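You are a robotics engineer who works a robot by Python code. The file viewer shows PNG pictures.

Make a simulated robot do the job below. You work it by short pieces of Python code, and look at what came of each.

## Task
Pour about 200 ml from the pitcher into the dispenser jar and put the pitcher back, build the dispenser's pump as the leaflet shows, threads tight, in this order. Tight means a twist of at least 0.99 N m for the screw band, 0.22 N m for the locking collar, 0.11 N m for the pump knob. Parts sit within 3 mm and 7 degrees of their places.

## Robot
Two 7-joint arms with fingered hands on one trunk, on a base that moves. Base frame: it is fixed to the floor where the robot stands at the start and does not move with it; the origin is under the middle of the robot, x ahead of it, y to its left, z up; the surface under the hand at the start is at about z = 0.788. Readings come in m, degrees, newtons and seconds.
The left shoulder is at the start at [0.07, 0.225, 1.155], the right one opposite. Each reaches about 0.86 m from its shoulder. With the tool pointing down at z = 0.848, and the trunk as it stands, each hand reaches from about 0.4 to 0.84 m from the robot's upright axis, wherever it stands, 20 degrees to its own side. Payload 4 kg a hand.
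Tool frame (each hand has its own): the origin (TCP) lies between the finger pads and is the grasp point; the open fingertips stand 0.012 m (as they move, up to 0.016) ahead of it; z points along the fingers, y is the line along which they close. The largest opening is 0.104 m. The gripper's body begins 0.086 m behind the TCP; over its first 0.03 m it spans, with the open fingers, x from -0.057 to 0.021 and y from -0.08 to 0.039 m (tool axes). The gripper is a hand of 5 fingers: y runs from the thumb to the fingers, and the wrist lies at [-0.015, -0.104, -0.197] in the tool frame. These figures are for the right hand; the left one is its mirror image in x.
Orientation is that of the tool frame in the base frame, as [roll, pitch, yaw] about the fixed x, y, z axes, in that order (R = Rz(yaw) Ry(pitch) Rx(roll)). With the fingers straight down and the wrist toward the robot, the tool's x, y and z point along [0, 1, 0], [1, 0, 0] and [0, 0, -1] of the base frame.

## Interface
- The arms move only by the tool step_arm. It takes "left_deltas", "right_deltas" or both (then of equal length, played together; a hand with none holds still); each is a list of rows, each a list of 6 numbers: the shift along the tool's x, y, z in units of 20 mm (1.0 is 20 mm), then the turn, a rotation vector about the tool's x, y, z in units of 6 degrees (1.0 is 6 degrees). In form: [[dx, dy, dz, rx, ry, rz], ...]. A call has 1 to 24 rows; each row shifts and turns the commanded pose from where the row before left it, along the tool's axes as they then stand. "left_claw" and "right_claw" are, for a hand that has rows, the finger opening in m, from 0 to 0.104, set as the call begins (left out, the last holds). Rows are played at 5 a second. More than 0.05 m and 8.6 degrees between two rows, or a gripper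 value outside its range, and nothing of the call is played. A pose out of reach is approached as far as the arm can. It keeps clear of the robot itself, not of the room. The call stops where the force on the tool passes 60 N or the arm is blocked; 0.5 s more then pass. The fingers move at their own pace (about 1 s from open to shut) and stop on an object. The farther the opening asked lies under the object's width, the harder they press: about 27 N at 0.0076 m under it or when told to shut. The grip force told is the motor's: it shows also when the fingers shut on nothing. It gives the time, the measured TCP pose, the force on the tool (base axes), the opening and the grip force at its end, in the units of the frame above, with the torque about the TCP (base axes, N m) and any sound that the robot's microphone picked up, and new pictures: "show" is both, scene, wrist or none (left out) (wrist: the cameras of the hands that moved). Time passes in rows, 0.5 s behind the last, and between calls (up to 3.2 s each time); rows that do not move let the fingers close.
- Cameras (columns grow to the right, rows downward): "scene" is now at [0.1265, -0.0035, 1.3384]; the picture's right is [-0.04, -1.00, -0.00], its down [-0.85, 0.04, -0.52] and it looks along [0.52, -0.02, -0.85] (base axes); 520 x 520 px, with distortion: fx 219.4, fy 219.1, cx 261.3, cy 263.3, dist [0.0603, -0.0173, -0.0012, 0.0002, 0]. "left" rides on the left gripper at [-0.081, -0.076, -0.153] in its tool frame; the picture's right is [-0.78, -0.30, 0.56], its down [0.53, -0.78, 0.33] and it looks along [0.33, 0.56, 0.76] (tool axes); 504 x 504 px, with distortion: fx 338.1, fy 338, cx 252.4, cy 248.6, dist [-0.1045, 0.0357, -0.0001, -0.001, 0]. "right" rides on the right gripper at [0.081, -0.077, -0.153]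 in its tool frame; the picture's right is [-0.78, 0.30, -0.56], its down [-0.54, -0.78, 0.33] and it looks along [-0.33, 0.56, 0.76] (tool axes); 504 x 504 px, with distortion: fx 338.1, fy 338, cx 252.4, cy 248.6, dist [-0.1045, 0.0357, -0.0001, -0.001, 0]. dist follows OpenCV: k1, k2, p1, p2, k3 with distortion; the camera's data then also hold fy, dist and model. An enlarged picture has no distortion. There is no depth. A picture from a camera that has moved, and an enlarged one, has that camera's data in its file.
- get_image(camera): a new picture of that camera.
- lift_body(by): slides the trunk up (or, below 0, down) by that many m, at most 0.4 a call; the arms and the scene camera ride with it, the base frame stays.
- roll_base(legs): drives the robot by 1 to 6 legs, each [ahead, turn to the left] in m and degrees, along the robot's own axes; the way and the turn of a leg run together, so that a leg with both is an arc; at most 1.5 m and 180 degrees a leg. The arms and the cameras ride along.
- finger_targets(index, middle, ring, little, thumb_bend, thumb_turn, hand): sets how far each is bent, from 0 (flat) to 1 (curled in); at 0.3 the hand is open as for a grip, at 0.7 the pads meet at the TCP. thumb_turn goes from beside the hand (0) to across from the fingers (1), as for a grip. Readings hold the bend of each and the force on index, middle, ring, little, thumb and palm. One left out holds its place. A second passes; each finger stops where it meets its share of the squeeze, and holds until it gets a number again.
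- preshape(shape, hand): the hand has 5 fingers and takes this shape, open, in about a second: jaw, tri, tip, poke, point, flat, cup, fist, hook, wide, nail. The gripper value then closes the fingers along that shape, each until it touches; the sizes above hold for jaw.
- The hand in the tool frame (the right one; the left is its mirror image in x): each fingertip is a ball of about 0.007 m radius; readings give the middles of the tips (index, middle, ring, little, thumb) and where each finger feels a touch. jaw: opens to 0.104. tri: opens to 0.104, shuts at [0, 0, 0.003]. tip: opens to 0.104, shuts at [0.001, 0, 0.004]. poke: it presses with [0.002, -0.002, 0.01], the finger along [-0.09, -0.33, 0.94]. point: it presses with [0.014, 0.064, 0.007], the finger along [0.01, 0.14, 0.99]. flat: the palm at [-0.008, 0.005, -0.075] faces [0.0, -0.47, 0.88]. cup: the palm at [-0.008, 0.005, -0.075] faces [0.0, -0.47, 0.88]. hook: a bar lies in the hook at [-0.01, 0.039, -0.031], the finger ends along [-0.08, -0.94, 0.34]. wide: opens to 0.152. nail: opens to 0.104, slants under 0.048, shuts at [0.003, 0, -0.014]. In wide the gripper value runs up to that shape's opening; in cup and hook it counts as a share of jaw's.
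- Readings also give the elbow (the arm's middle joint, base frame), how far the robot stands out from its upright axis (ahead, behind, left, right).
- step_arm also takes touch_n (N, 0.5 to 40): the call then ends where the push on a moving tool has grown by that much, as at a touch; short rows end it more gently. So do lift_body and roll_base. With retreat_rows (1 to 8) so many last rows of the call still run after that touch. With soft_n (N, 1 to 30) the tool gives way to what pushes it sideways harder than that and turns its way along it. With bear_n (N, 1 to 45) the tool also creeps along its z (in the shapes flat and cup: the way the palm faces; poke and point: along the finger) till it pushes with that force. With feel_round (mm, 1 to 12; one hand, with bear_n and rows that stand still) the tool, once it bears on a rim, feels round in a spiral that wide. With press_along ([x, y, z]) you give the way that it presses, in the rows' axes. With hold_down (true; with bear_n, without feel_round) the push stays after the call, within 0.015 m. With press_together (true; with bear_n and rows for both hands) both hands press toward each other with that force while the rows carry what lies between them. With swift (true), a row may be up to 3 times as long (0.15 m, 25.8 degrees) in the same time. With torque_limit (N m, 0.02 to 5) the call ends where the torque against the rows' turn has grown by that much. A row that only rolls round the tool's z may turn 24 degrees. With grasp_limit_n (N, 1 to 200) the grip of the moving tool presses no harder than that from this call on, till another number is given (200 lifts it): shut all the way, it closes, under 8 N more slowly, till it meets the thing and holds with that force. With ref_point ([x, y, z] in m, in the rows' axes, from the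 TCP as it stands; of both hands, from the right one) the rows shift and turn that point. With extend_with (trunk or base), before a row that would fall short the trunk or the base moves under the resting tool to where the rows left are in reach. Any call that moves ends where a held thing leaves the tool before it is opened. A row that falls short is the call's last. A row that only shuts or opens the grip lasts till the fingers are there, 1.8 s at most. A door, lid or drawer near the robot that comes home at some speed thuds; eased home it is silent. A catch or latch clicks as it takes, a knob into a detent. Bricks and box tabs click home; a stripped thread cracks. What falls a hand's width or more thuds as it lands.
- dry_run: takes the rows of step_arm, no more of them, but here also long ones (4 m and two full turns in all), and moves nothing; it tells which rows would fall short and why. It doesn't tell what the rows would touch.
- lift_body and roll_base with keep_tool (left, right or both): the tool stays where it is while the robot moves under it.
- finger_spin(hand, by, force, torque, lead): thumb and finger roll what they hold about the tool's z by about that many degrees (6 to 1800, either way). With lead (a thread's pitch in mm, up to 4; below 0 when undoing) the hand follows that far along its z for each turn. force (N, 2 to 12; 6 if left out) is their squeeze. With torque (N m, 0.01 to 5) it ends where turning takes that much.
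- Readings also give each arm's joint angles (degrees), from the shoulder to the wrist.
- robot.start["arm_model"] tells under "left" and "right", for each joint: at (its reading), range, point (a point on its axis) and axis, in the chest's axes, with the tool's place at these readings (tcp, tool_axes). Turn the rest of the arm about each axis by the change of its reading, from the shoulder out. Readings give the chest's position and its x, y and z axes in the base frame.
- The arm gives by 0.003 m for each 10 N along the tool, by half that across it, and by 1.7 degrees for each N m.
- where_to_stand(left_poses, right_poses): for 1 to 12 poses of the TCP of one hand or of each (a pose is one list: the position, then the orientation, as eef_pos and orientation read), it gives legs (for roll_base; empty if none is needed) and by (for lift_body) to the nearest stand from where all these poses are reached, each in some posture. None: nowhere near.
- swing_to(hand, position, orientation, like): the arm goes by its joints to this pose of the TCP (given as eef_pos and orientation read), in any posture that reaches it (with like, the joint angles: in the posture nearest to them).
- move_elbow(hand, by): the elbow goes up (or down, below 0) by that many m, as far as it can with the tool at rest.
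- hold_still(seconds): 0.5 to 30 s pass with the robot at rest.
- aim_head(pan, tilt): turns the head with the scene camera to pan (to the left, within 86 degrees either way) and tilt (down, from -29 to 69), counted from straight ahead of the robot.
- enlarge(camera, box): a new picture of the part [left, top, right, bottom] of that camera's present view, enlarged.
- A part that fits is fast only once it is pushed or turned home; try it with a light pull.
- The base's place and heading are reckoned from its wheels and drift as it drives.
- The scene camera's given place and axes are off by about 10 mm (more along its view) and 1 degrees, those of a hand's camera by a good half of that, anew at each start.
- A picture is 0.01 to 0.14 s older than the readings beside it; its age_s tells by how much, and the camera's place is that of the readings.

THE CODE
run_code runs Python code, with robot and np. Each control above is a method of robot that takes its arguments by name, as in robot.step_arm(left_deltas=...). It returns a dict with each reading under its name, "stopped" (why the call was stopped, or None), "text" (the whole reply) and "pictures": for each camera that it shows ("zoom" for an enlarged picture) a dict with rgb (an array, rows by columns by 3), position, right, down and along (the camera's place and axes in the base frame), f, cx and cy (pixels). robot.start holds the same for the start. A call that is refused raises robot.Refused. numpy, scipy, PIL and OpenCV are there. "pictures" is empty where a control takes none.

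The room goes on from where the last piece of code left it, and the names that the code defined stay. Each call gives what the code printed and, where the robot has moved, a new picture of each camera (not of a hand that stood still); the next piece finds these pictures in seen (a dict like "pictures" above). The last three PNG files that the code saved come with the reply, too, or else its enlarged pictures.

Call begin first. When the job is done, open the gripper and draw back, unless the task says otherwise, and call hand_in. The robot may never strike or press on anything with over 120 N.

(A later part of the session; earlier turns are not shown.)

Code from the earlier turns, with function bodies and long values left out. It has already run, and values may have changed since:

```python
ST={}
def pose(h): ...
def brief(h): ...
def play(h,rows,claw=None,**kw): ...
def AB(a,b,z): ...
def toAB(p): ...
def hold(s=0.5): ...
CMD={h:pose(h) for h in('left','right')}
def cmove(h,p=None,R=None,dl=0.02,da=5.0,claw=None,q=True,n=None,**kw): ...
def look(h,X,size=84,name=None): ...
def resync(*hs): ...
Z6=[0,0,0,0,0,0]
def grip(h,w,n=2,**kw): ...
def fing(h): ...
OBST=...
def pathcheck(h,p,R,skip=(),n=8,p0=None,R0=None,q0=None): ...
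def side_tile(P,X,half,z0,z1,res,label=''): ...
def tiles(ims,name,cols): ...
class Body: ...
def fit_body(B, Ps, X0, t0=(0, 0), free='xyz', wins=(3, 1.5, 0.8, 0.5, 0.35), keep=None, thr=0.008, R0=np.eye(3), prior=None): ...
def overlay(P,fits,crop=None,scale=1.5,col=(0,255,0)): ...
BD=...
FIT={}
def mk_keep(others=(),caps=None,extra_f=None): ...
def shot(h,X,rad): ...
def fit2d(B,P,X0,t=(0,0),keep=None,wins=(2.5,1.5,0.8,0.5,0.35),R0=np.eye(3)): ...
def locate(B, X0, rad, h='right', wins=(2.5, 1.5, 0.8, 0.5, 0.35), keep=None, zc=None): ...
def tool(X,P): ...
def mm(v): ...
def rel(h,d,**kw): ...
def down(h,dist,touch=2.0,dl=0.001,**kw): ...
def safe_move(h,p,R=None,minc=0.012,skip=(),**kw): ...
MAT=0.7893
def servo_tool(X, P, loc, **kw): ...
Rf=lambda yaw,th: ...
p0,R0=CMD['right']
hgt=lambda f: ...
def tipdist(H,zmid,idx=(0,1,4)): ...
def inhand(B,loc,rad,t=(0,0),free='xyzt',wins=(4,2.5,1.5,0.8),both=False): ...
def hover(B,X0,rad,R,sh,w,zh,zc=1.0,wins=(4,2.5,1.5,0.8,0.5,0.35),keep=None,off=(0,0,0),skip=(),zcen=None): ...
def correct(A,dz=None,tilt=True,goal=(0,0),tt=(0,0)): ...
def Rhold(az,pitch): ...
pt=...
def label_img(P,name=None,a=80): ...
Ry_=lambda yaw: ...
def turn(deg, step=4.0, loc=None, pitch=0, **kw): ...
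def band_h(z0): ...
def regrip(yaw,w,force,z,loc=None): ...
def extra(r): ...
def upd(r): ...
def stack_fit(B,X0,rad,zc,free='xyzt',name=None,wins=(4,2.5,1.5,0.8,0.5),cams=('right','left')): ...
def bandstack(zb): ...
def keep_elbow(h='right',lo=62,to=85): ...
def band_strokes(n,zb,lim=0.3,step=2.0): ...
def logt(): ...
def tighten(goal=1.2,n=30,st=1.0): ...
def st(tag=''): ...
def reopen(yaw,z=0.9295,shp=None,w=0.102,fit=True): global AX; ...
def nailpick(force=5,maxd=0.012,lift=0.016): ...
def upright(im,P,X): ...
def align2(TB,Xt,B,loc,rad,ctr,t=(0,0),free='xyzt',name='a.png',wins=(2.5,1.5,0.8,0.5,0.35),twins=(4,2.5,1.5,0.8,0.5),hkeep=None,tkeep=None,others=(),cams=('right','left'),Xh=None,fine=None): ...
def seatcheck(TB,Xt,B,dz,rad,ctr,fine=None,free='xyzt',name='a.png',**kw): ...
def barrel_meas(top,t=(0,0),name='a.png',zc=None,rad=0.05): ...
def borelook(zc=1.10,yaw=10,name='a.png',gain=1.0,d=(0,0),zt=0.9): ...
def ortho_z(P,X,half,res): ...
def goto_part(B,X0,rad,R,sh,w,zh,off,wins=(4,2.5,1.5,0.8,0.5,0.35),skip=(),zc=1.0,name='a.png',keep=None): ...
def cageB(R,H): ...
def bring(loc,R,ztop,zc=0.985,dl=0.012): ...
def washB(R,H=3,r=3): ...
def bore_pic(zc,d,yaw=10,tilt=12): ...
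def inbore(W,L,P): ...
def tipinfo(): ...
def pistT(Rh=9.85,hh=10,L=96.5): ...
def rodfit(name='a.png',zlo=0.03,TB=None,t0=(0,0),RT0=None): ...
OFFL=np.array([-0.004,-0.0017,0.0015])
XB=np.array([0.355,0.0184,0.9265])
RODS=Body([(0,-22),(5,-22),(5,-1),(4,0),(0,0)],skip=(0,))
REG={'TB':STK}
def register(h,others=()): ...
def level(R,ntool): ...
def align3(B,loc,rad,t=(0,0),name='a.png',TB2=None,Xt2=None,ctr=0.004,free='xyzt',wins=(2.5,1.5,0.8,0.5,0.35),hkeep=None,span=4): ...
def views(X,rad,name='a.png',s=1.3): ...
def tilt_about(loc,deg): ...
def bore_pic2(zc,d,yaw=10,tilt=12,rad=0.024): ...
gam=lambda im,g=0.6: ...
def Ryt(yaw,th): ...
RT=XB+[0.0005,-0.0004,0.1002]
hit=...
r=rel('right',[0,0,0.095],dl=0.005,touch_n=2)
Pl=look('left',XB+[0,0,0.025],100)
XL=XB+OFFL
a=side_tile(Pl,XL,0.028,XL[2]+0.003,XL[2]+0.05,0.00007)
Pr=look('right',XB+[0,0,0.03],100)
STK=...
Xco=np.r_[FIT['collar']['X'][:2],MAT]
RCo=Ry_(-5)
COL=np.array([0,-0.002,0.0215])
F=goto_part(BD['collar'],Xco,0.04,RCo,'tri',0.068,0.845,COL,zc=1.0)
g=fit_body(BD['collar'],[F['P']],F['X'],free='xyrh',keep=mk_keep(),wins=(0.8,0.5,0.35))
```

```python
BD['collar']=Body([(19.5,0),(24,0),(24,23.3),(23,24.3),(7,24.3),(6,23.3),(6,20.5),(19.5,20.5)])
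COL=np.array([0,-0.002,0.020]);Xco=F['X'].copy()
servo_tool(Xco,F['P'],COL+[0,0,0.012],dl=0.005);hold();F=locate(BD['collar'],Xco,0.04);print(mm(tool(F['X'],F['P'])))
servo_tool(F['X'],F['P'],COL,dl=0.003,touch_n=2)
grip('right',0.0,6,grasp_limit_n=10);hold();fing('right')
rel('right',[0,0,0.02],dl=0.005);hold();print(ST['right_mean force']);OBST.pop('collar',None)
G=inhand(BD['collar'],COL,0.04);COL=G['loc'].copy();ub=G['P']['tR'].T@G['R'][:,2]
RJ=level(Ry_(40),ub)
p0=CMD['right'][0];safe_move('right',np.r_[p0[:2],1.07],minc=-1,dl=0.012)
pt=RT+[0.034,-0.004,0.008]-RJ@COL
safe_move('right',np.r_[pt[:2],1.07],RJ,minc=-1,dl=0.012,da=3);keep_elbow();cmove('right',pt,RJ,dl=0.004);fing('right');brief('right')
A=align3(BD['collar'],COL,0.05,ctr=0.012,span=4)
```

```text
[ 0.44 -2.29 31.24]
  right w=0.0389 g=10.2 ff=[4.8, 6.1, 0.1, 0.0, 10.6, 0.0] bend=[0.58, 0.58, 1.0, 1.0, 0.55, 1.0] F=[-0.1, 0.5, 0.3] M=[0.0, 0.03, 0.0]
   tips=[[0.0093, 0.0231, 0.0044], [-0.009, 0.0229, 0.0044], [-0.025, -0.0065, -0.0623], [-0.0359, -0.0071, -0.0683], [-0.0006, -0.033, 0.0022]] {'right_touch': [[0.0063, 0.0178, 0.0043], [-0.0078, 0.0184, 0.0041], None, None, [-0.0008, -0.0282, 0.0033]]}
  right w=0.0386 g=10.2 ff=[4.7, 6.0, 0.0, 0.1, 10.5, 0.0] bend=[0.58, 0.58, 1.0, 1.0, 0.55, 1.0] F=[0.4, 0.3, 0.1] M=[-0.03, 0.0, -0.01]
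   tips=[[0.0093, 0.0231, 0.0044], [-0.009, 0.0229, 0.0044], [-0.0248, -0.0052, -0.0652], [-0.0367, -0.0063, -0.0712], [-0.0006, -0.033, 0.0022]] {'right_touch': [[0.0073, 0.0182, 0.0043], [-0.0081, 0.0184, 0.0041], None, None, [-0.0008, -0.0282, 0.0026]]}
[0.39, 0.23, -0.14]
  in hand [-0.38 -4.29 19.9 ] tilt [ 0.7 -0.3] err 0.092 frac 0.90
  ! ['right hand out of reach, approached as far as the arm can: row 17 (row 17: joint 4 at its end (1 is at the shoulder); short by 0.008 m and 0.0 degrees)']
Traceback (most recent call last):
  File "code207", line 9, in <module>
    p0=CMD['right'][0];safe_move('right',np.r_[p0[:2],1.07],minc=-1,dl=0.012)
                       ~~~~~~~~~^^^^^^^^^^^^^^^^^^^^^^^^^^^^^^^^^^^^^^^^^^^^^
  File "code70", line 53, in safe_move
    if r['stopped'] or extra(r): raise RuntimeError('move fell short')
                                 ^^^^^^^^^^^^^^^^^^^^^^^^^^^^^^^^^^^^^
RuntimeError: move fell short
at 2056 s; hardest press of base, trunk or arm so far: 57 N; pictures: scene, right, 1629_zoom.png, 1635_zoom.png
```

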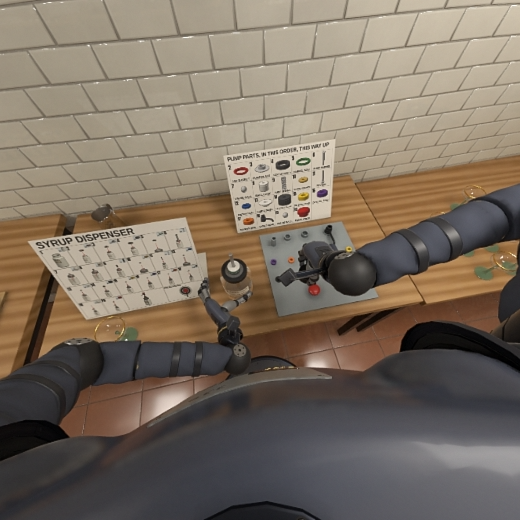

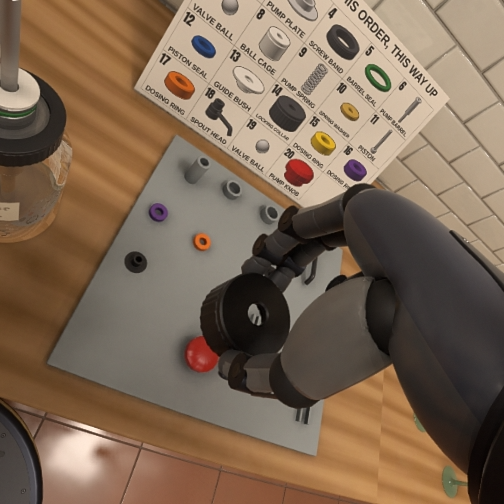

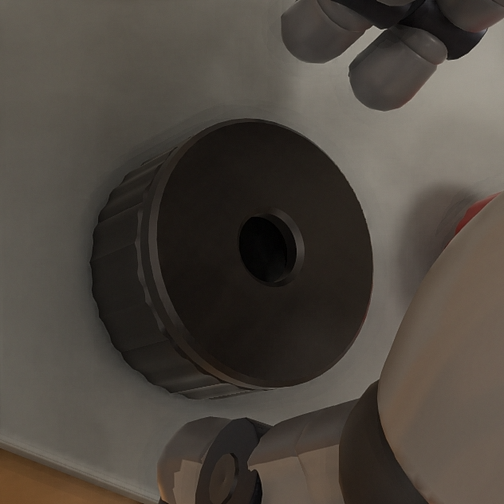

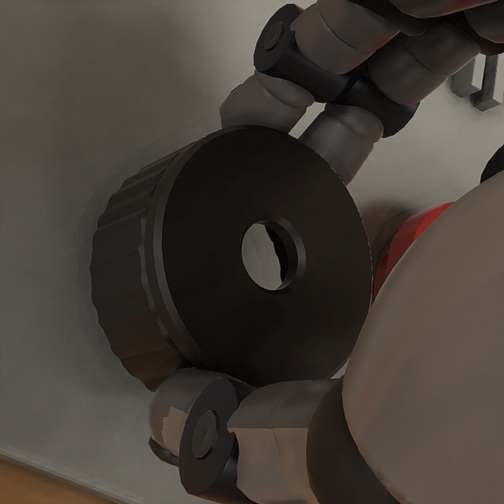

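```python
resync('right')
print(pose('right'))
print(toAB(np.array(ST['right']['eef_pos'])) if 'eef_pos' in ST.get('right',{}) else ST.keys())
```

```text
(array([ 0.3   , -0.1942,  1.0246]), array([[-0.1201,  0.9926,  0.0175],
       [ 0.9928,  0.1201,  0.0004],
       [-0.0017,  0.0175, -0.9998]]))
dict_keys(['stopped', 'text', 'clock', 'left_eef_pos', 'left_orientation', 'left_wrist_force', 'left_moment', 'left_gripper_width', 'left_grasp_force', 'left_shape', 'left_bend', 'left_finger forces', 'left_fingertips', 'left_joint angles', 'left_elbow', 'right_eef_pos', 'right_orientation', 'right_wrist_force', 'right_moment', 'right_gripper_width', 'right_grasp_force', 'right_shape', 'right_bend', 'right_finger forces', 'right_fingertips', 'right_joint angles', 'right_elbow', 'trunk travel left (down, up)', 'robot x, y, heading', 'stands out', 'chest position', 'chest axes', 'head pan, tilt', "left joints allow a turn about the tool's z of", 'right hand out of reach, approached as far as the arm can', "right joints allow a turn about the tool's z of", 'left hand out of reach, approached as far as the arm can', 'stopped in row 8 (left hand)', 'stopped in row 19 (right hand)', 'heard', 'stopped in row 11 (right hand)', 'stopped in row 12 (right hand)', 'stopped in row 13 (right hand)', 'stopped in row 21 (right hand)', 'the right upper arm leant on something, up to 57 N', 'hardest press of base, trunk or arm so far', 'stops so far', 'stopped in row 10 (right hand)', 'the right upper arm leant on something, up to 29 N', 'the right upper arm leant on something, up to 18 N', 'stopped in row 14 (right hand)', 'stopped in row 3 (right hand)', 'stopped in row 9 (right hand)', 'stopped in row 5 (right hand)', 'stopped in row 6 (right hand)', 'right_touch'])
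at 2056 s; hardest press of base, trunk or arm so far: 57 N; pictures: none, as the robot has not moved
```

```python
print(BD['collar'].p, STK.p)
resync('right')
safe_move('right',AB(0.36,-0.22,1.03),minc=-1,dl=0.01)
safe_move('right',AB(0.39,-0.2,1.07),minc=-1,dl=0.01)
brief('right');print(ST['right_joint angles'],ST['right_elbow'])
pt=RT+[0.034,-0.004,0.008]-RJ@COL;print(pt,pathcheck('right',np.r_[pt[:2],1.07],RJ))
```

```text
[[0.0195 0.    ]
 [0.024  0.    ]
 [0.024  0.0233]
 [0.023  0.0243]
 [0.007  0.0243]
 [0.006  0.0233]
 [0.006  0.0205]
 [0.0195 0.0205]] [[ 0.0055  0.    ]
 [ 0.03   -0.01  ]
 [ 0.0405 -0.01  ]
 [ 0.041  -0.0093]
 [ 0.041   0.008 ]
 [ 0.04    0.009 ]
 [ 0.0297  0.009 ]
 [ 0.029   0.0083]
 [ 0.029   0.006 ]
 [ 0.019   0.006 ]
 [ 0.019   0.0295]
 [ 0.0185  0.03  ]
 [ 0.006   0.03  ]
 [ 0.0055  0.0295]]
right: t=2060.8 p=[ 0.4199 -0.115   1.0707] o=[179.0, 0.0, 96.9] F=[-0.1, 0.1, -1.1] M=[0.0, 0.03, 0.02] w=0.0381 g=10.1 ff=[3.8, 6.6, 0.0, 0.0, 10.1, 0.1] q=[85.1, 42.6, -106.6, 123.0, 36.7, -77.2, 97.4] el=[0.3208, -0.4413, 1.3506]
[85.1, 42.6, -106.6, 123.0, 36.7, -77.2, 97.4] [0.3208, -0.4413, 1.3506]
[0.3915 0.0176 1.0546] ((np.float64(0.048), 'rod'), np.float64(0.0), array([ 75.,  31., -93., 112.,  45., -59.,  51.]))
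at 2061 s; hardest press of base, trunk or arm so far: 57 N; pictures: scene, right
```

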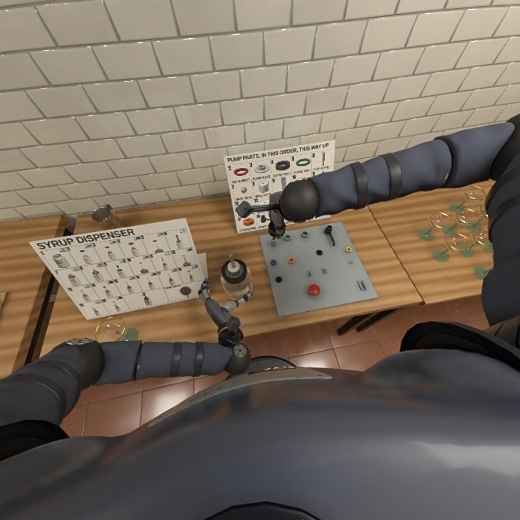

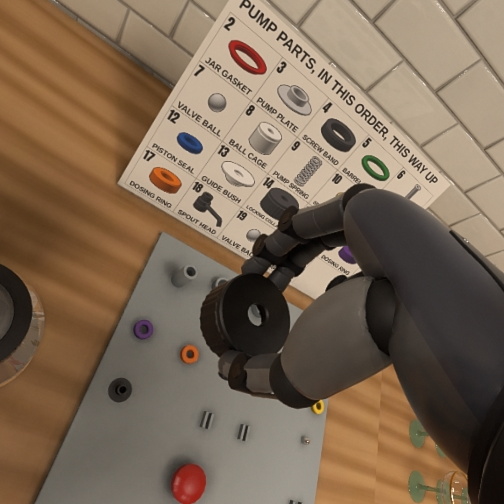

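```python
safe_move('right',np.r_[pt[:2],1.07],RJ,minc=0.01,dl=0.012,da=3);keep_elbow()
cmove('right',pt,RJ,dl=0.004);fing('right')
A=align3(BD['collar'],COL,0.05,ctr=0.012,span=4)
```

```text
right w=0.0384 g=10.2 ff=[3.6, 6.8, 0.1, 0.0, 10.5, 0.0] bend=[0.58, 0.58, 1.0, 1.0, 0.53, 1.0] F=[0.6, 0.1, -0.4] M=[0.0, 0.02, 0.01]
   tips=[[0.0086, 0.0221, 0.0037], [-0.0084, 0.0224, 0.0043], [-0.0255, -0.0033, -0.0662], [-0.0374, -0.0055, -0.0715], [0.0002, -0.0336, 0.0034]] {'right_touch': [[0.0073, 0.0183, 0.0041], [-0.0071, 0.0185, 0.0047], None, None, [0.0006, -0.0276, 0.0023]]}
  search [(0.29, 0.0), (0.27, 1.0), (0.23, -1.0), (0.15, 4.0)]
  stack [0.3546 0.0189 0.9282] L-R [-4.36 -2.1  -0.06] [(0.23, 0.79), (0.24, 0.71), (0.06, 0.87), (0.12, 0.65)] top [  0.44  -0.65 100.15] res [0.13 0.13] 
  held-top mm [34.96 -2.27  6.46] tilt [-0.9 -2. ] res [0.29 0.29] err 0.11 frac 0.72 loc [-0.18 -4.44 20.06]
at 2066 s; hardest press of base, trunk or arm so far: 57 N; pictures: scene, right, a.png
```

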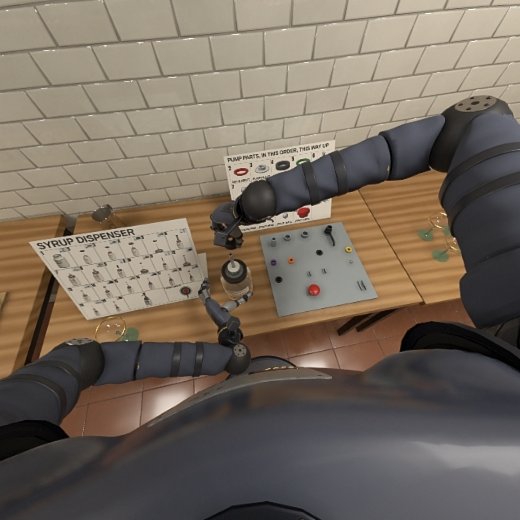

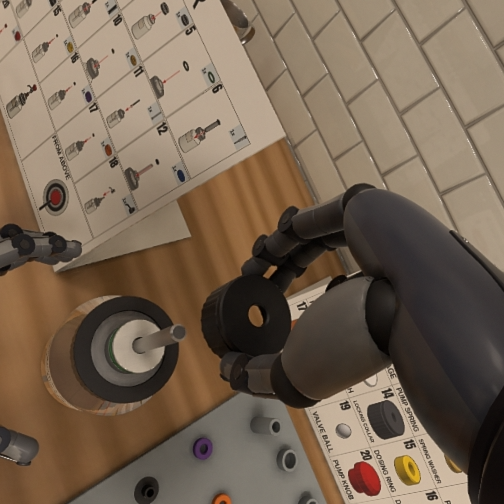

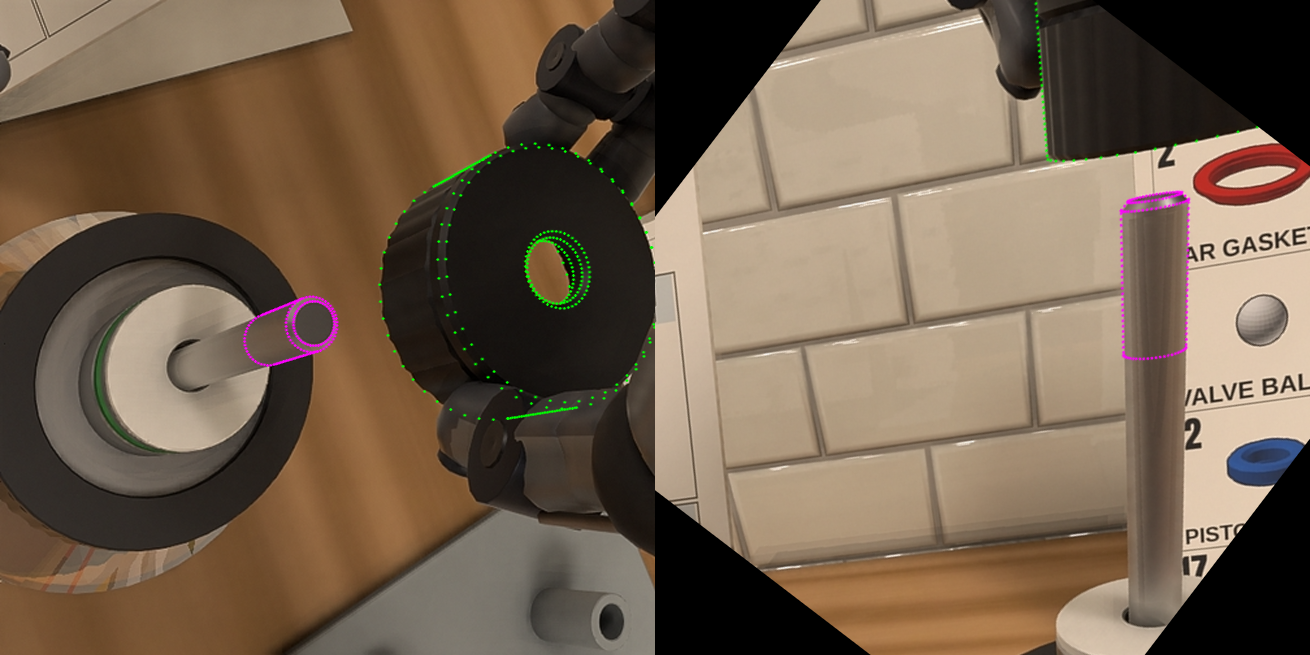

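```python
correct(A,tilt=False)
down('right',0.0065+0.017,touch=2.0,dl=0.0015)
hold();P=shot('right',RT+[0,0,0.005],0.035)
Xh=P['tp']+P['tR']@COL
g=fit2d(BD['collar'],P,Xh,wins=(1.5,0.8,0.5,0.35))
print(mm(g['X']-Xh),g['err'],g['frac'])
H=dict(B=BD['collar'],X=g['X'],R=np.eye(3));T=dict(B=RODS,X=A['T']['X'],R=np.eye(3))
tiles([P['rgb'],overlay(P,[H,T],scale=1.0)],'a.png',2)
print(mm(g['X']-A['T']['X']))
```

```text
down: hit=False z=1.0308 F=[-0.6, -0.4, 0.7] ff=[4.0, 7.3, 0.0, 0.0, 11.0, 0.1]
[-0.56  0.21 -0.37] 0.1239399806895945 0.6730310262529833
[ -0.45  -0.57 -18.17]
at 2073 s; hardest press of base, trunk or arm so far: 57 N; pictures: scene, right, a.png
```

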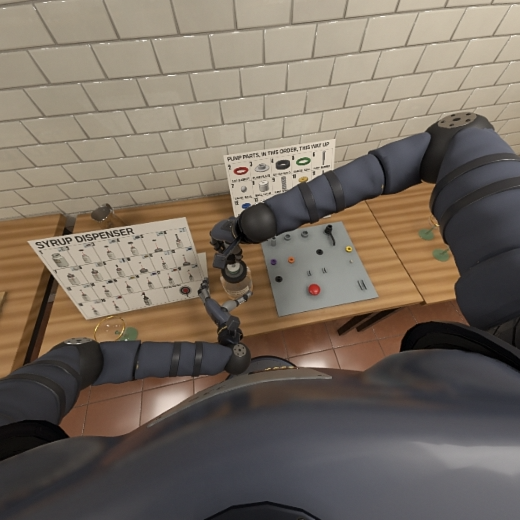

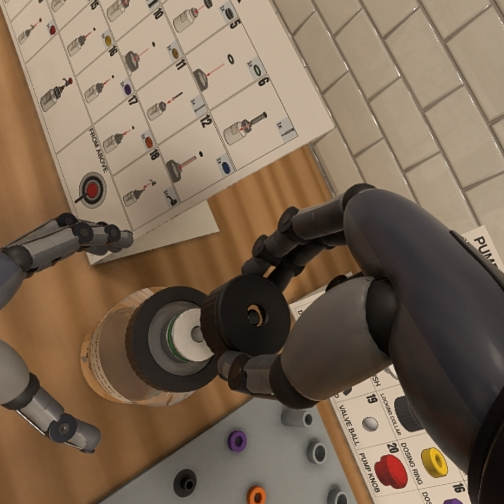

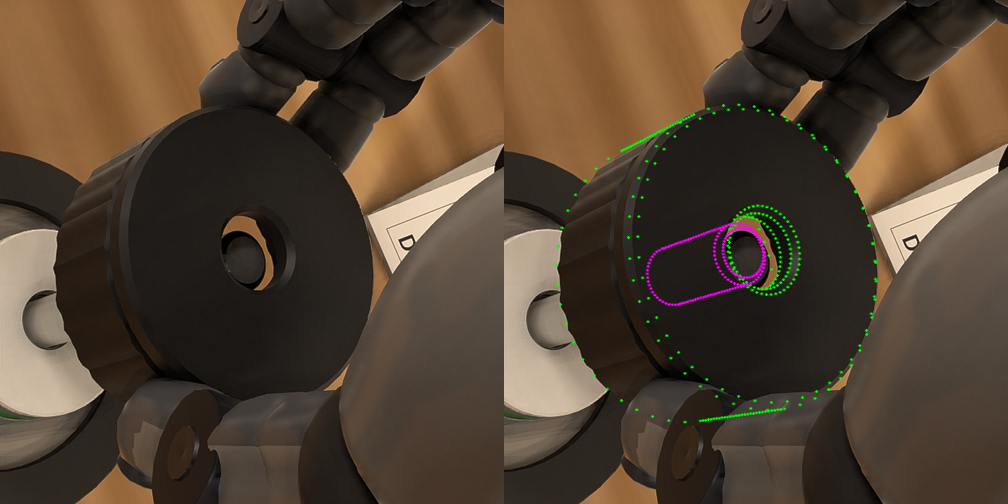

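```python
hit=down('right',0.010,touch=2.0,dl=0.001)
if not hit: hit=down('right',0.037,touch=2.0,dl=0.002)
fing('right')
hold();Ps=[shot(h,XB+[0,0,0.03],0.05) for h in('right','left')]
print((Ps[0]['tp']+Ps[0]['tR']@COL-XB)*1000)
tiles([Ps[0]['rgb'],upright(Ps[1]['rgb'],Ps[1],XB+[0,0,0.03])],'a.png',2)
```

```text
down: hit=False z=1.0205 F=[-0.7, -0.4, 0.7] ff=[4.1, 7.3, 0.0, 0.0, 10.9, 0.0]
  down: hit=False z=0.9847 F=[-0.1, -0.3, -0.5] ff=[4.3, 6.1, 0.0, 0.1, 10.3, 0.1]
  right w=0.0376 g=10.0 ff=[4.3, 6.1, 0.0, 0.1, 10.3, 0.1] bend=[0.58, 0.58, 1.0, 1.0, 0.54, 1.0] F=[-0.1, -0.3, -0.5] M=[-0.04, -0.02, -0.01]
   tips=[[0.0086, 0.0221, 0.0037], [-0.009, 0.0235, 0.0041], [-0.0255, -0.0033, -0.0662], [-0.0374, -0.0055, -0.0715], [0.001, -0.0335, 0.0034]] {'right_touch': [[0.0084, 0.0179, 0.0045], [-0.0089, 0.0176, 0.0046], None, None, [0.0002, -0.0278, 0.003]]}
[ 0.3026 -1.0278 37.9979]
at 2080 s; hardest press of base, trunk or arm so far: 57 N; pictures: scene, right, a.png
```

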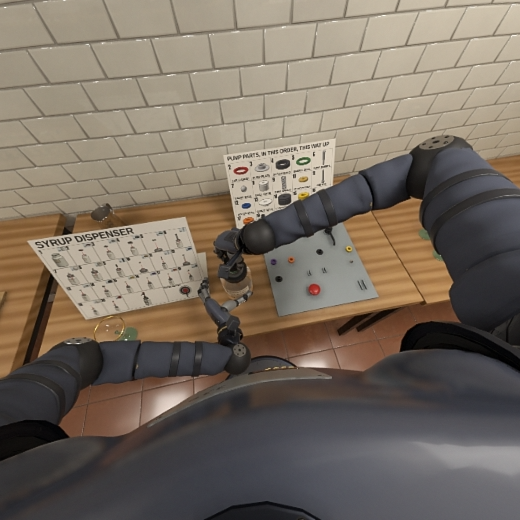

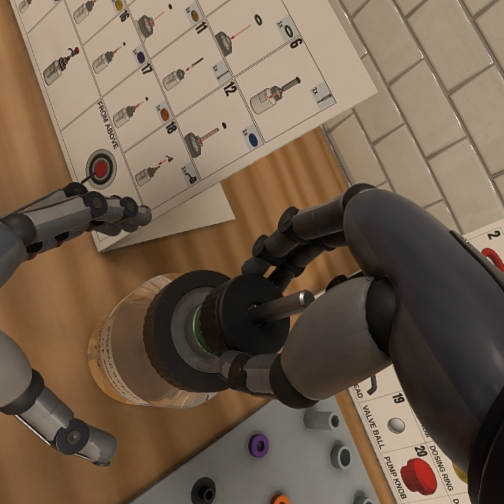

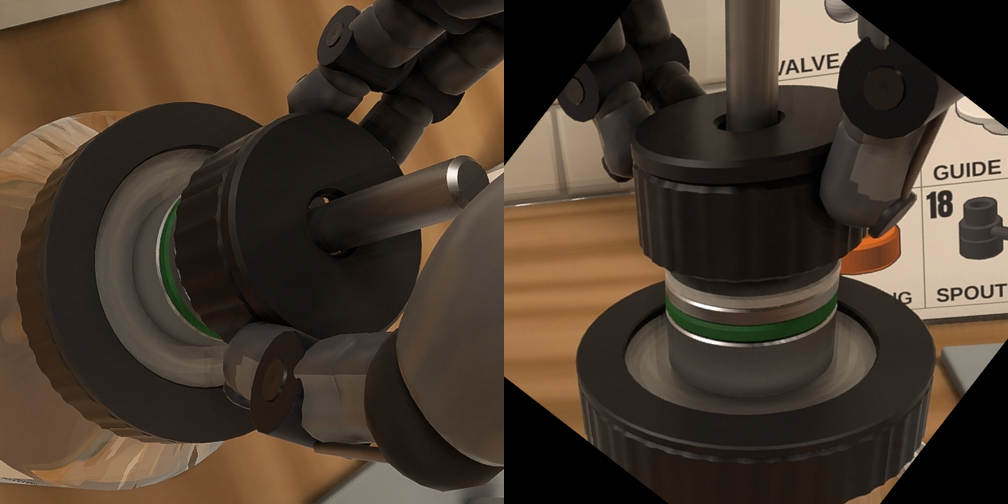

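```python
A=align2(STK,XB,BD['collar'],COL,0.055,ctr=0.028)
```

```text
  target [0.355  0.0183 0.9262] L-R [-2.57 -0.62  0.2 ] fine [] err [(0.12, 0.83), (0.19, 0.69)] 
  held-target mm [-0.17 -0.74 37.75] tilt [-0.6 -0.1] res [0.01 0.01] err 0.10 frac 0.73 loc [ 0.17 -4.52 20.52]
at 2081 s; hardest press of base, trunk or arm so far: 57 N; pictures: scene, a.png
```

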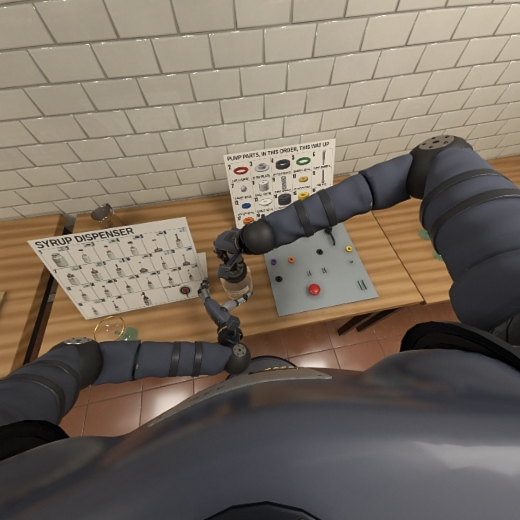

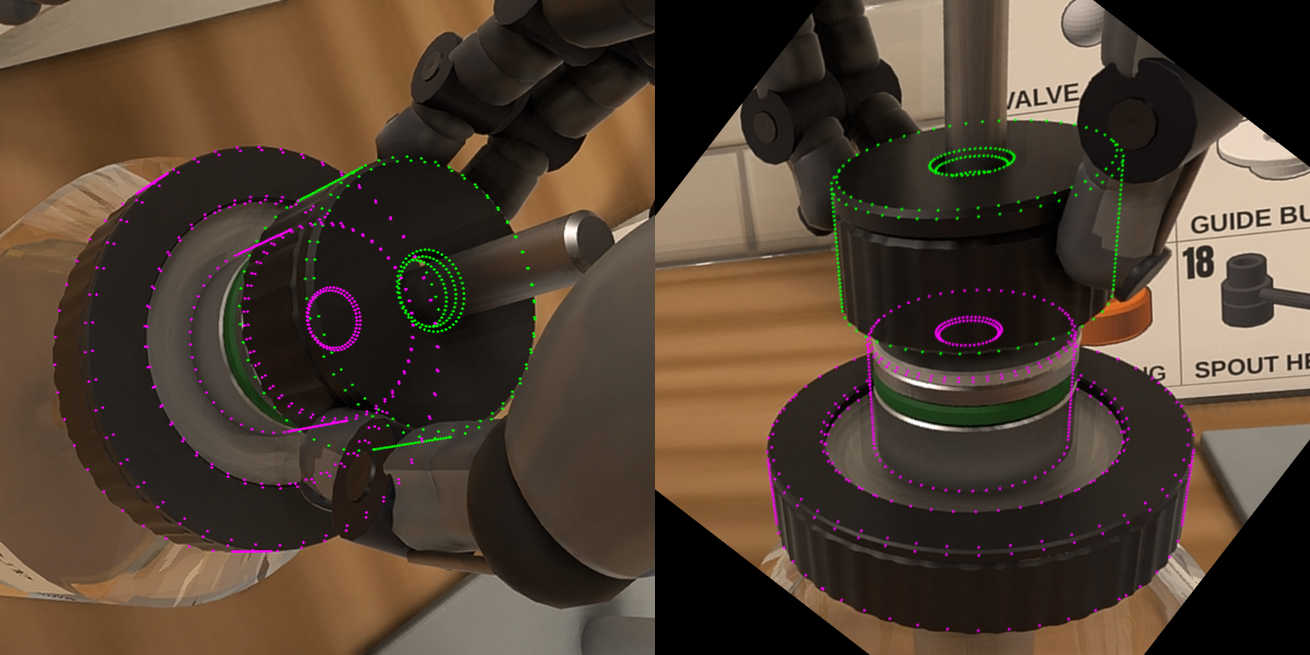

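```python
correct(A)
COL=A['loc'].copy()
hit=down('right',0.030,touch=2.5,dl=0.001)
fing('right')
A=align2(STK,XB,BD['collar'],COL,0.055,ctr=0.02)
```

```text
['stopped in row 21 (right hand): the force on the tool changed by as much as was asked; the commanded pose now ']
  down: hit=True z=0.9663 F=[-0.5, -0.3, 1.1] ff=[4.0, 6.3, 0.0, 0.1, 10.6, 0.0]
  right w=0.0378 g=9.8 ff=[4.0, 6.3, 0.0, 0.1, 10.6, 0.0] bend=[0.58, 0.58, 1.0, 1.0, 0.52, 1.0] F=[-0.5, -0.3, 1.1] M=[-0.04, 0.04, -0.02]
   tips=[[0.0086, 0.0215, 0.0037], [-0.0097, 0.0217, 0.0038], [-0.0255, -0.0033, -0.0662], [-0.0374, -0.0055, -0.0715], [0.0008, -0.0343, 0.0033]] {'right_touch': [[0.0079, 0.0167, 0.0036], [-0.0083, 0.0182, 0.0037], None, None, [-0.001, -0.0282, 0.0026]]}
  target [0.3549 0.0192 0.9257] L-R [-2.51 -1.55  0.7 ] fine [] err [(0.13, 0.83), (0.17, 0.87)] 
  held-target mm [-0.39 -0.75 20.19] tilt [0. 0.] res [0.06 0.06] err 0.12 frac 0.69 loc [-0.39 -5.02 19.93]
at 2087 s; hardest press of base, trunk or arm so far: 57 N; pictures: scene, right, a.png
```

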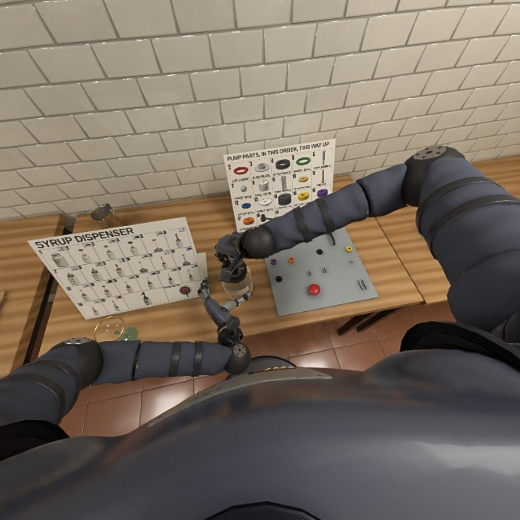

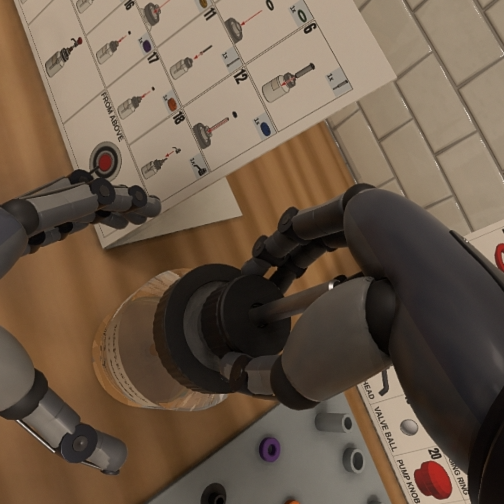

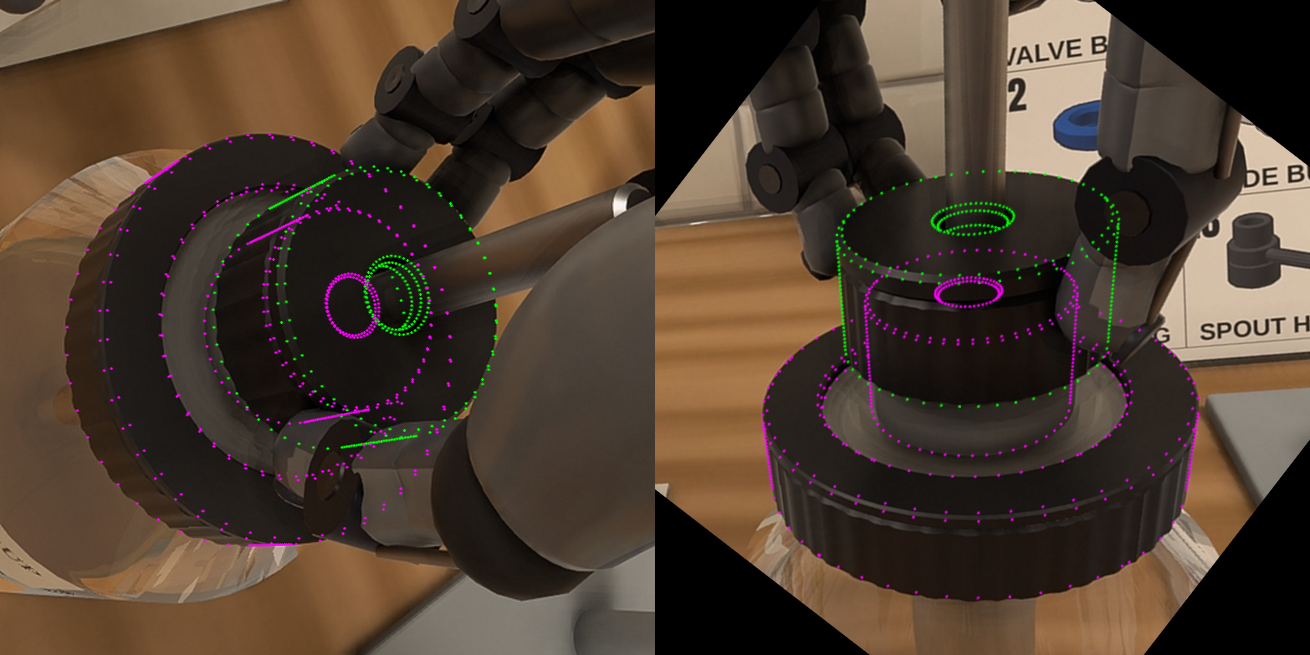

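```python
p,R=CMD['right']
cmove('right',p+[0.0004,0.0008,0.0008],R,dl=0.001)
hit=down('right',0.012,touch=3.0,dl=0.0005)
fing('right')
r=upd(robot.step_arm(right_deltas=[Z6]*6,bear_n=3));print(extra(r));resync('right');fing('right');print(pose('right')[0])
A=align2(STK,XB,BD['collar'],COL,0.055,ctr=0.02)
```

```text
['stopped in row 5 (right hand): the force on the tool changed by as much as was asked; the commanded pose now l']
  down: hit=True z=0.9662 F=[-0.7, 0.7, -0.2] ff=[4.0, 6.0, 0.0, 0.0, 10.8, 0.1]
  right w=0.0382 g=9.9 ff=[4.0, 6.0, 0.0, 0.0, 10.8, 0.1] bend=[0.58, 0.59, 1.0, 1.0, 0.55, 1.0] F=[-0.7, 0.7, -0.2] M=[0.01, 0.02, -0.01]
   tips=[[0.0086, 0.0215, 0.0037], [-0.0097, 0.0217, 0.0038], [-0.0255, -0.0033, -0.0662], [-0.0374, -0.0055, -0.0715], [0.0008, -0.0343, 0.0033]] {'right_touch': [[0.0075, 0.0161, 0.004], [-0.0077, 0.0181, 0.0039], None, None, [-0.0011, -0.0292, 0.0027]]}
[]
  right w=0.0396 g=10.4 ff=[4.6, 6.3, 0.0, 0.0, 10.8, 0.0] bend=[0.59, 0.59, 1.0, 1.0, 0.54, 1.0] F=[-0.9, -1.0, 2.7] M=[-0.1, 0.05, 0.01]
   tips=[[0.0076, 0.0218, 0.003], [-0.0082, 0.0214, 0.0033], [-0.0255, -0.0033, -0.0662], [-0.0374, -0.0055, -0.0715], [0.0009, -0.0341, 0.0031]] {'right_touch': [[0.0069, 0.0176, 0.0031], [-0.008, 0.0168, 0.0029], None, None, [0.0002, -0.0284, 0.0034]]}
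[0.358  0.0234 0.9657]
  target [0.355  0.0198 0.9258] L-R [-2.48 -2.18  0.54] fine [] err [(0.12, 0.84), (0.15, 0.84)] 
  held-target mm [-0.29 -0.69 20.19] tilt [ 0.1 -0. ] res [0.05 0.05] err 0.11 frac 0.66 loc [-0.04 -5.42 19.49]
at 2090 s; hardest press of base, trunk or arm so far: 57 N; pictures: scene, a.png
```

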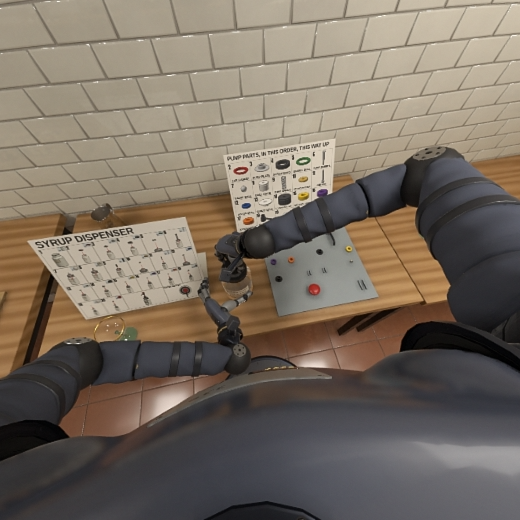

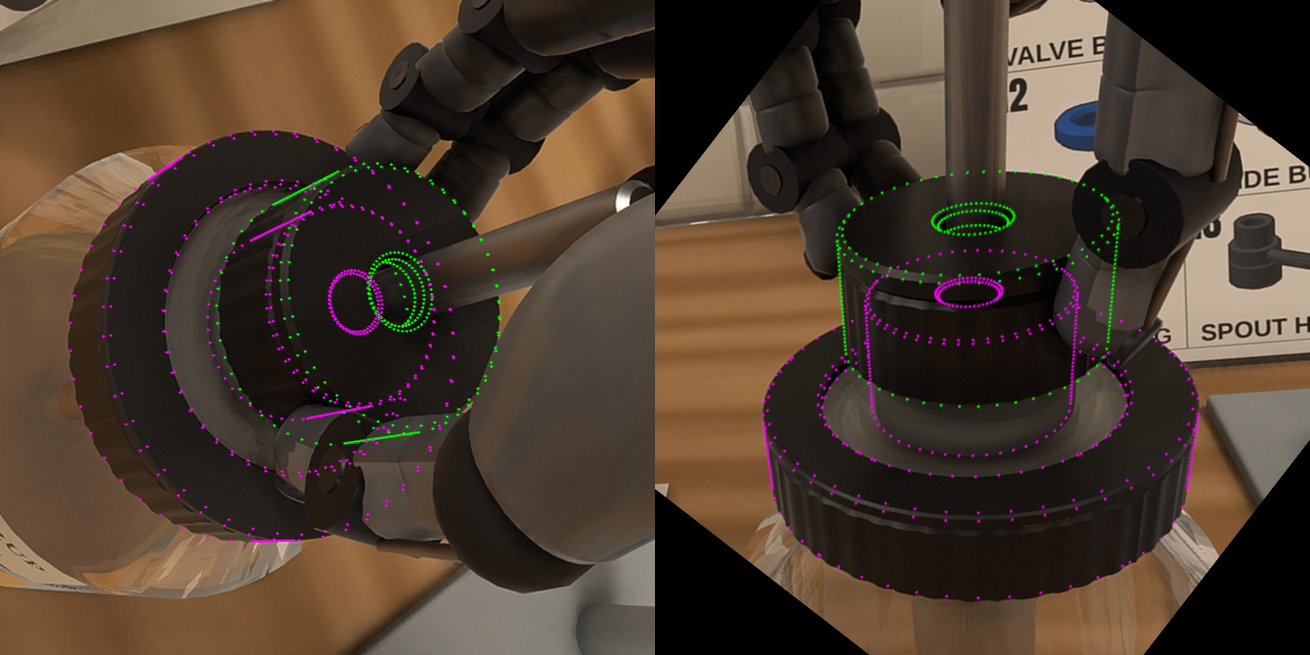

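```python
LOC=A['loc'].copy();LOC[:2]=[0.0,-0.005]
AX=np.r_[(pose('right')[0]+pose('right')[1]@LOC)[:2],XB[2]];print(AX,XB)
a,r=turn(50,step=4,loc=LOC,bear_n=3,torque_limit=0.15)
fing('right')
A=align2(STK,XB,BD['collar'],LOC,0.055,ctr=0.02)
```

```text
[0.3552 0.0196 0.9265] [0.355  0.0184 0.9265]
  turned 50.1 z=0.9649 F=[0.2, -2.8, 3.3] M=[-0.05, 0.04, 0.06] Ml=[0.01, 0.0, -0.02] ff=[4.1, 5.7, 0.1, 0.0, 9.7, 0.1]
  right w=0.0386 g=10.1 ff=[4.1, 5.7, 0.1, 0.0, 9.7, 0.1] bend=[0.59, 0.59, 1.0, 1.0, 0.53, 1.0] F=[0.2, -2.8, 3.3] M=[-0.05, 0.04, 0.06]
   tips=[[0.0091, 0.0228, 0.0042], [-0.0086, 0.0222, 0.0031], [-0.0255, -0.0033, -0.0662], [-0.0374, -0.0055, -0.0715], [0.0009, -0.0341, 0.0031]] {'right_touch': [[0.0078, 0.0166, 0.004], [-0.0075, 0.0169, 0.0035], None, None, [-0.0004, -0.0286, 0.0026]]}
  target [0.3552 0.0184 0.9253] L-R [-2.68 -0.76  1.14] fine [] err [(0.12, 0.88), (0.15, 0.85)] 
  held-target mm [-0.08 -0.73 19.7 ] tilt [-0.  -0.1] res [0.01 0.01] err 0.11 frac 0.72 loc [-0.58 -5.28 19.53]
at 2094 s; hardest press of base, trunk or arm so far: 57 N; pictures: scene, right, a.png
```

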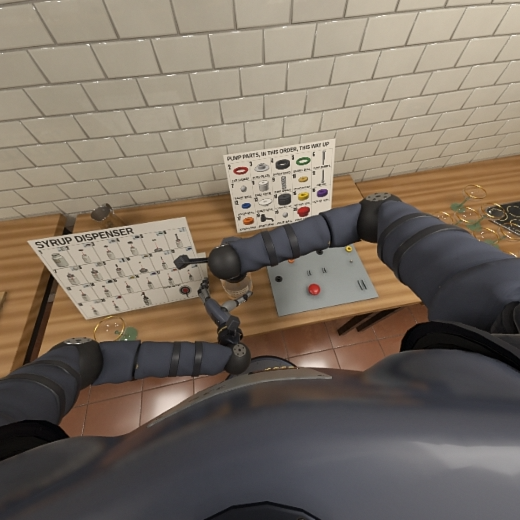

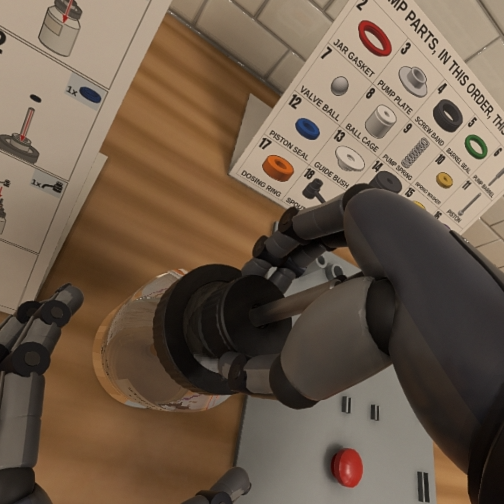

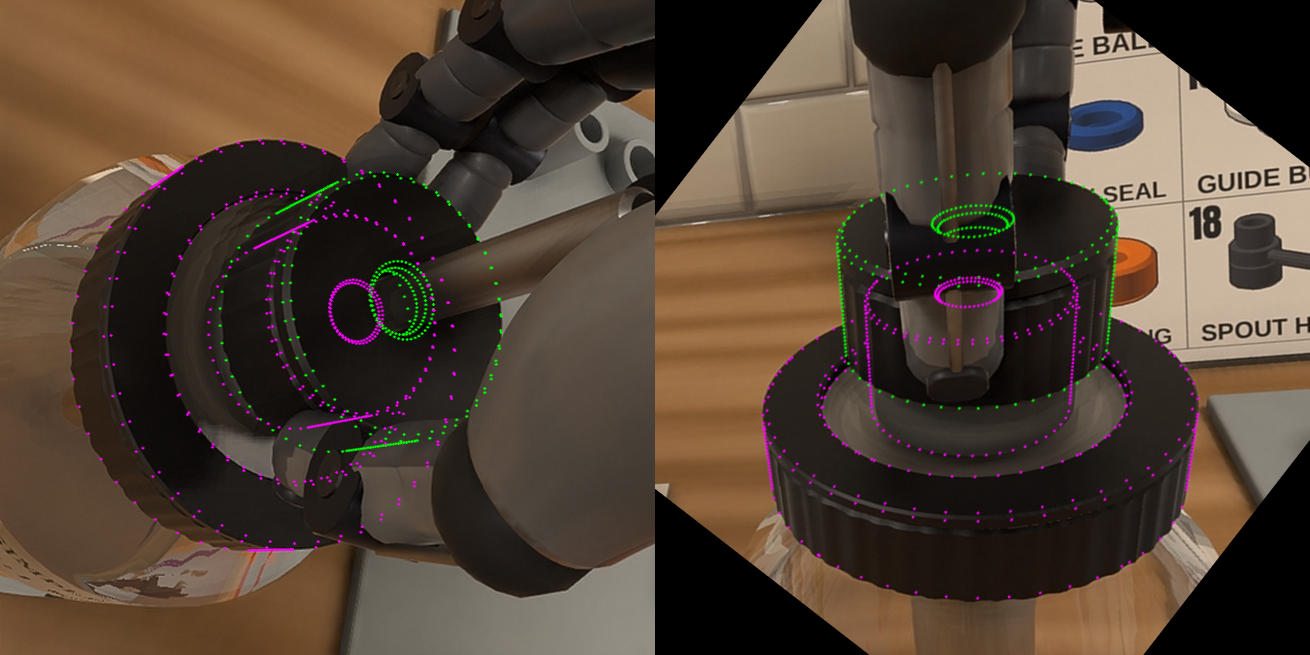

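```python
AX=np.r_[0.3552,0.0183,XB[2]];LOC=np.array([0.0,-0.0048,0.0195])
TURNED=50.0;CH=[(50,19.7)]
def cstroke(tl=0.15,force=10,y0=55,deg=70):
    global TURNED
    z=pose('right')[0][2]
    zb=XB[2]+CH[-1][1]*1e-3-(TURNED-CH[-1][0])*3.5e-3/360
    regrip(y0,0.062,force,zb);keep_elbow()
    play('right',[Z6]*3,claw=0.0,grasp_limit_n=force)
    a,r=turn(deg,step=5,loc=LOC,bear_n=2,torque_limit=tl);TURNED+=a
    return a,r
for i in range(3):
    a,r=cstroke()
    if r['stopped']: break
fing('right')
A=align2(STK,XB,BD['collar'],LOC,0.055,ctr=0.02);CH.append((TURNED,A['d'][2]*1e3));print(CH)
```

```text
turned -64.9 z=0.9643 F=[0.4, 0.0, 0.3] M=[0.03, -0.04, -0.03] Ml=[0.0, 0.01, 0.01] ff=[0.0, 0.1, 0.1, 0.0, 0.0, 0.0]
  turned 70.2 z=0.9638 F=[-0.7, -2.1, 2.2] M=[0.02, -0.05, 0.03] Ml=[0.03, -0.02, -0.02] ff=[4.9, 5.7, 0.0, 0.0, 10.3, 0.1]
  turned -69.8 z=0.9626 F=[0.1, 0.9, -0.7] M=[-0.01, 0.0, 0.04] Ml=[-0.01, -0.02, 0.02] ff=[0.0, 0.1, 0.1, 0.0, 0.0, 0.0]
  turned 70.1 z=0.9631 F=[0.3, -2.3, 1.4] M=[0.0, -0.04, 0.06] Ml=[0.02, 0.01, 0.04] ff=[5.9, 4.3, 0.0, 0.0, 9.3, 0.0]
  turned -69.8 z=0.9615 F=[-0.2, 0.0, 0.1] M=[-0.03, -0.02, 0.02] Ml=[0.0, 0.0, 0.01] ff=[0.1, 0.0, 0.0, 0.1, 0.0, 0.1]
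  turned 69.9 z=0.9628 F=[-1.6, -3.2, 1.9] M=[-0.01, 0.06, 0.09] Ml=[-0.01, 0.0, 0.03] ff=[5.4, 3.3, 0.1, 0.1, 10.3, 0.0]
  right w=0.0374 g=9.6 ff=[5.4, 3.3, 0.1, 0.1, 10.3, 0.0] bend=[0.59, 0.6, 1.0, 1.0, 0.52, 1.0] F=[-1.6, -3.2, 1.9] M=[-0.01, 0.06, 0.09]
   tips=[[0.0093, 0.0221, 0.0039], [-0.0092, 0.0197, 0.0035], [-0.0252, -0.0043, -0.0661], [-0.0375, -0.006, -0.0712], [-0.0001, -0.0349, 0.0033]] {'right_touch': [[0.0078, 0.017, 0.0043], [-0.0065, 0.0145, 0.0021], None, None, [0.0016, -0.0297, 0.003]]}
  target [0.3552 0.02   0.9259] L-R [-1.9  -1.55  0.56] fine [] err [(0.14, 0.86), (0.18, 0.88)] 
  held-target mm [-0.   -0.61 17.92] tilt [-0.4 -0. ] res [0.01 0.01] err 0.12 frac 0.75 loc [ 2.52 -6.18 18.4 ]
[(50, 19.7), (np.float64(260.19683901212625), np.float64(17.916494864831378))]
at 2125 s; hardest press of base, trunk or arm so far: 57 N; pictures: scene, right, a.png
```

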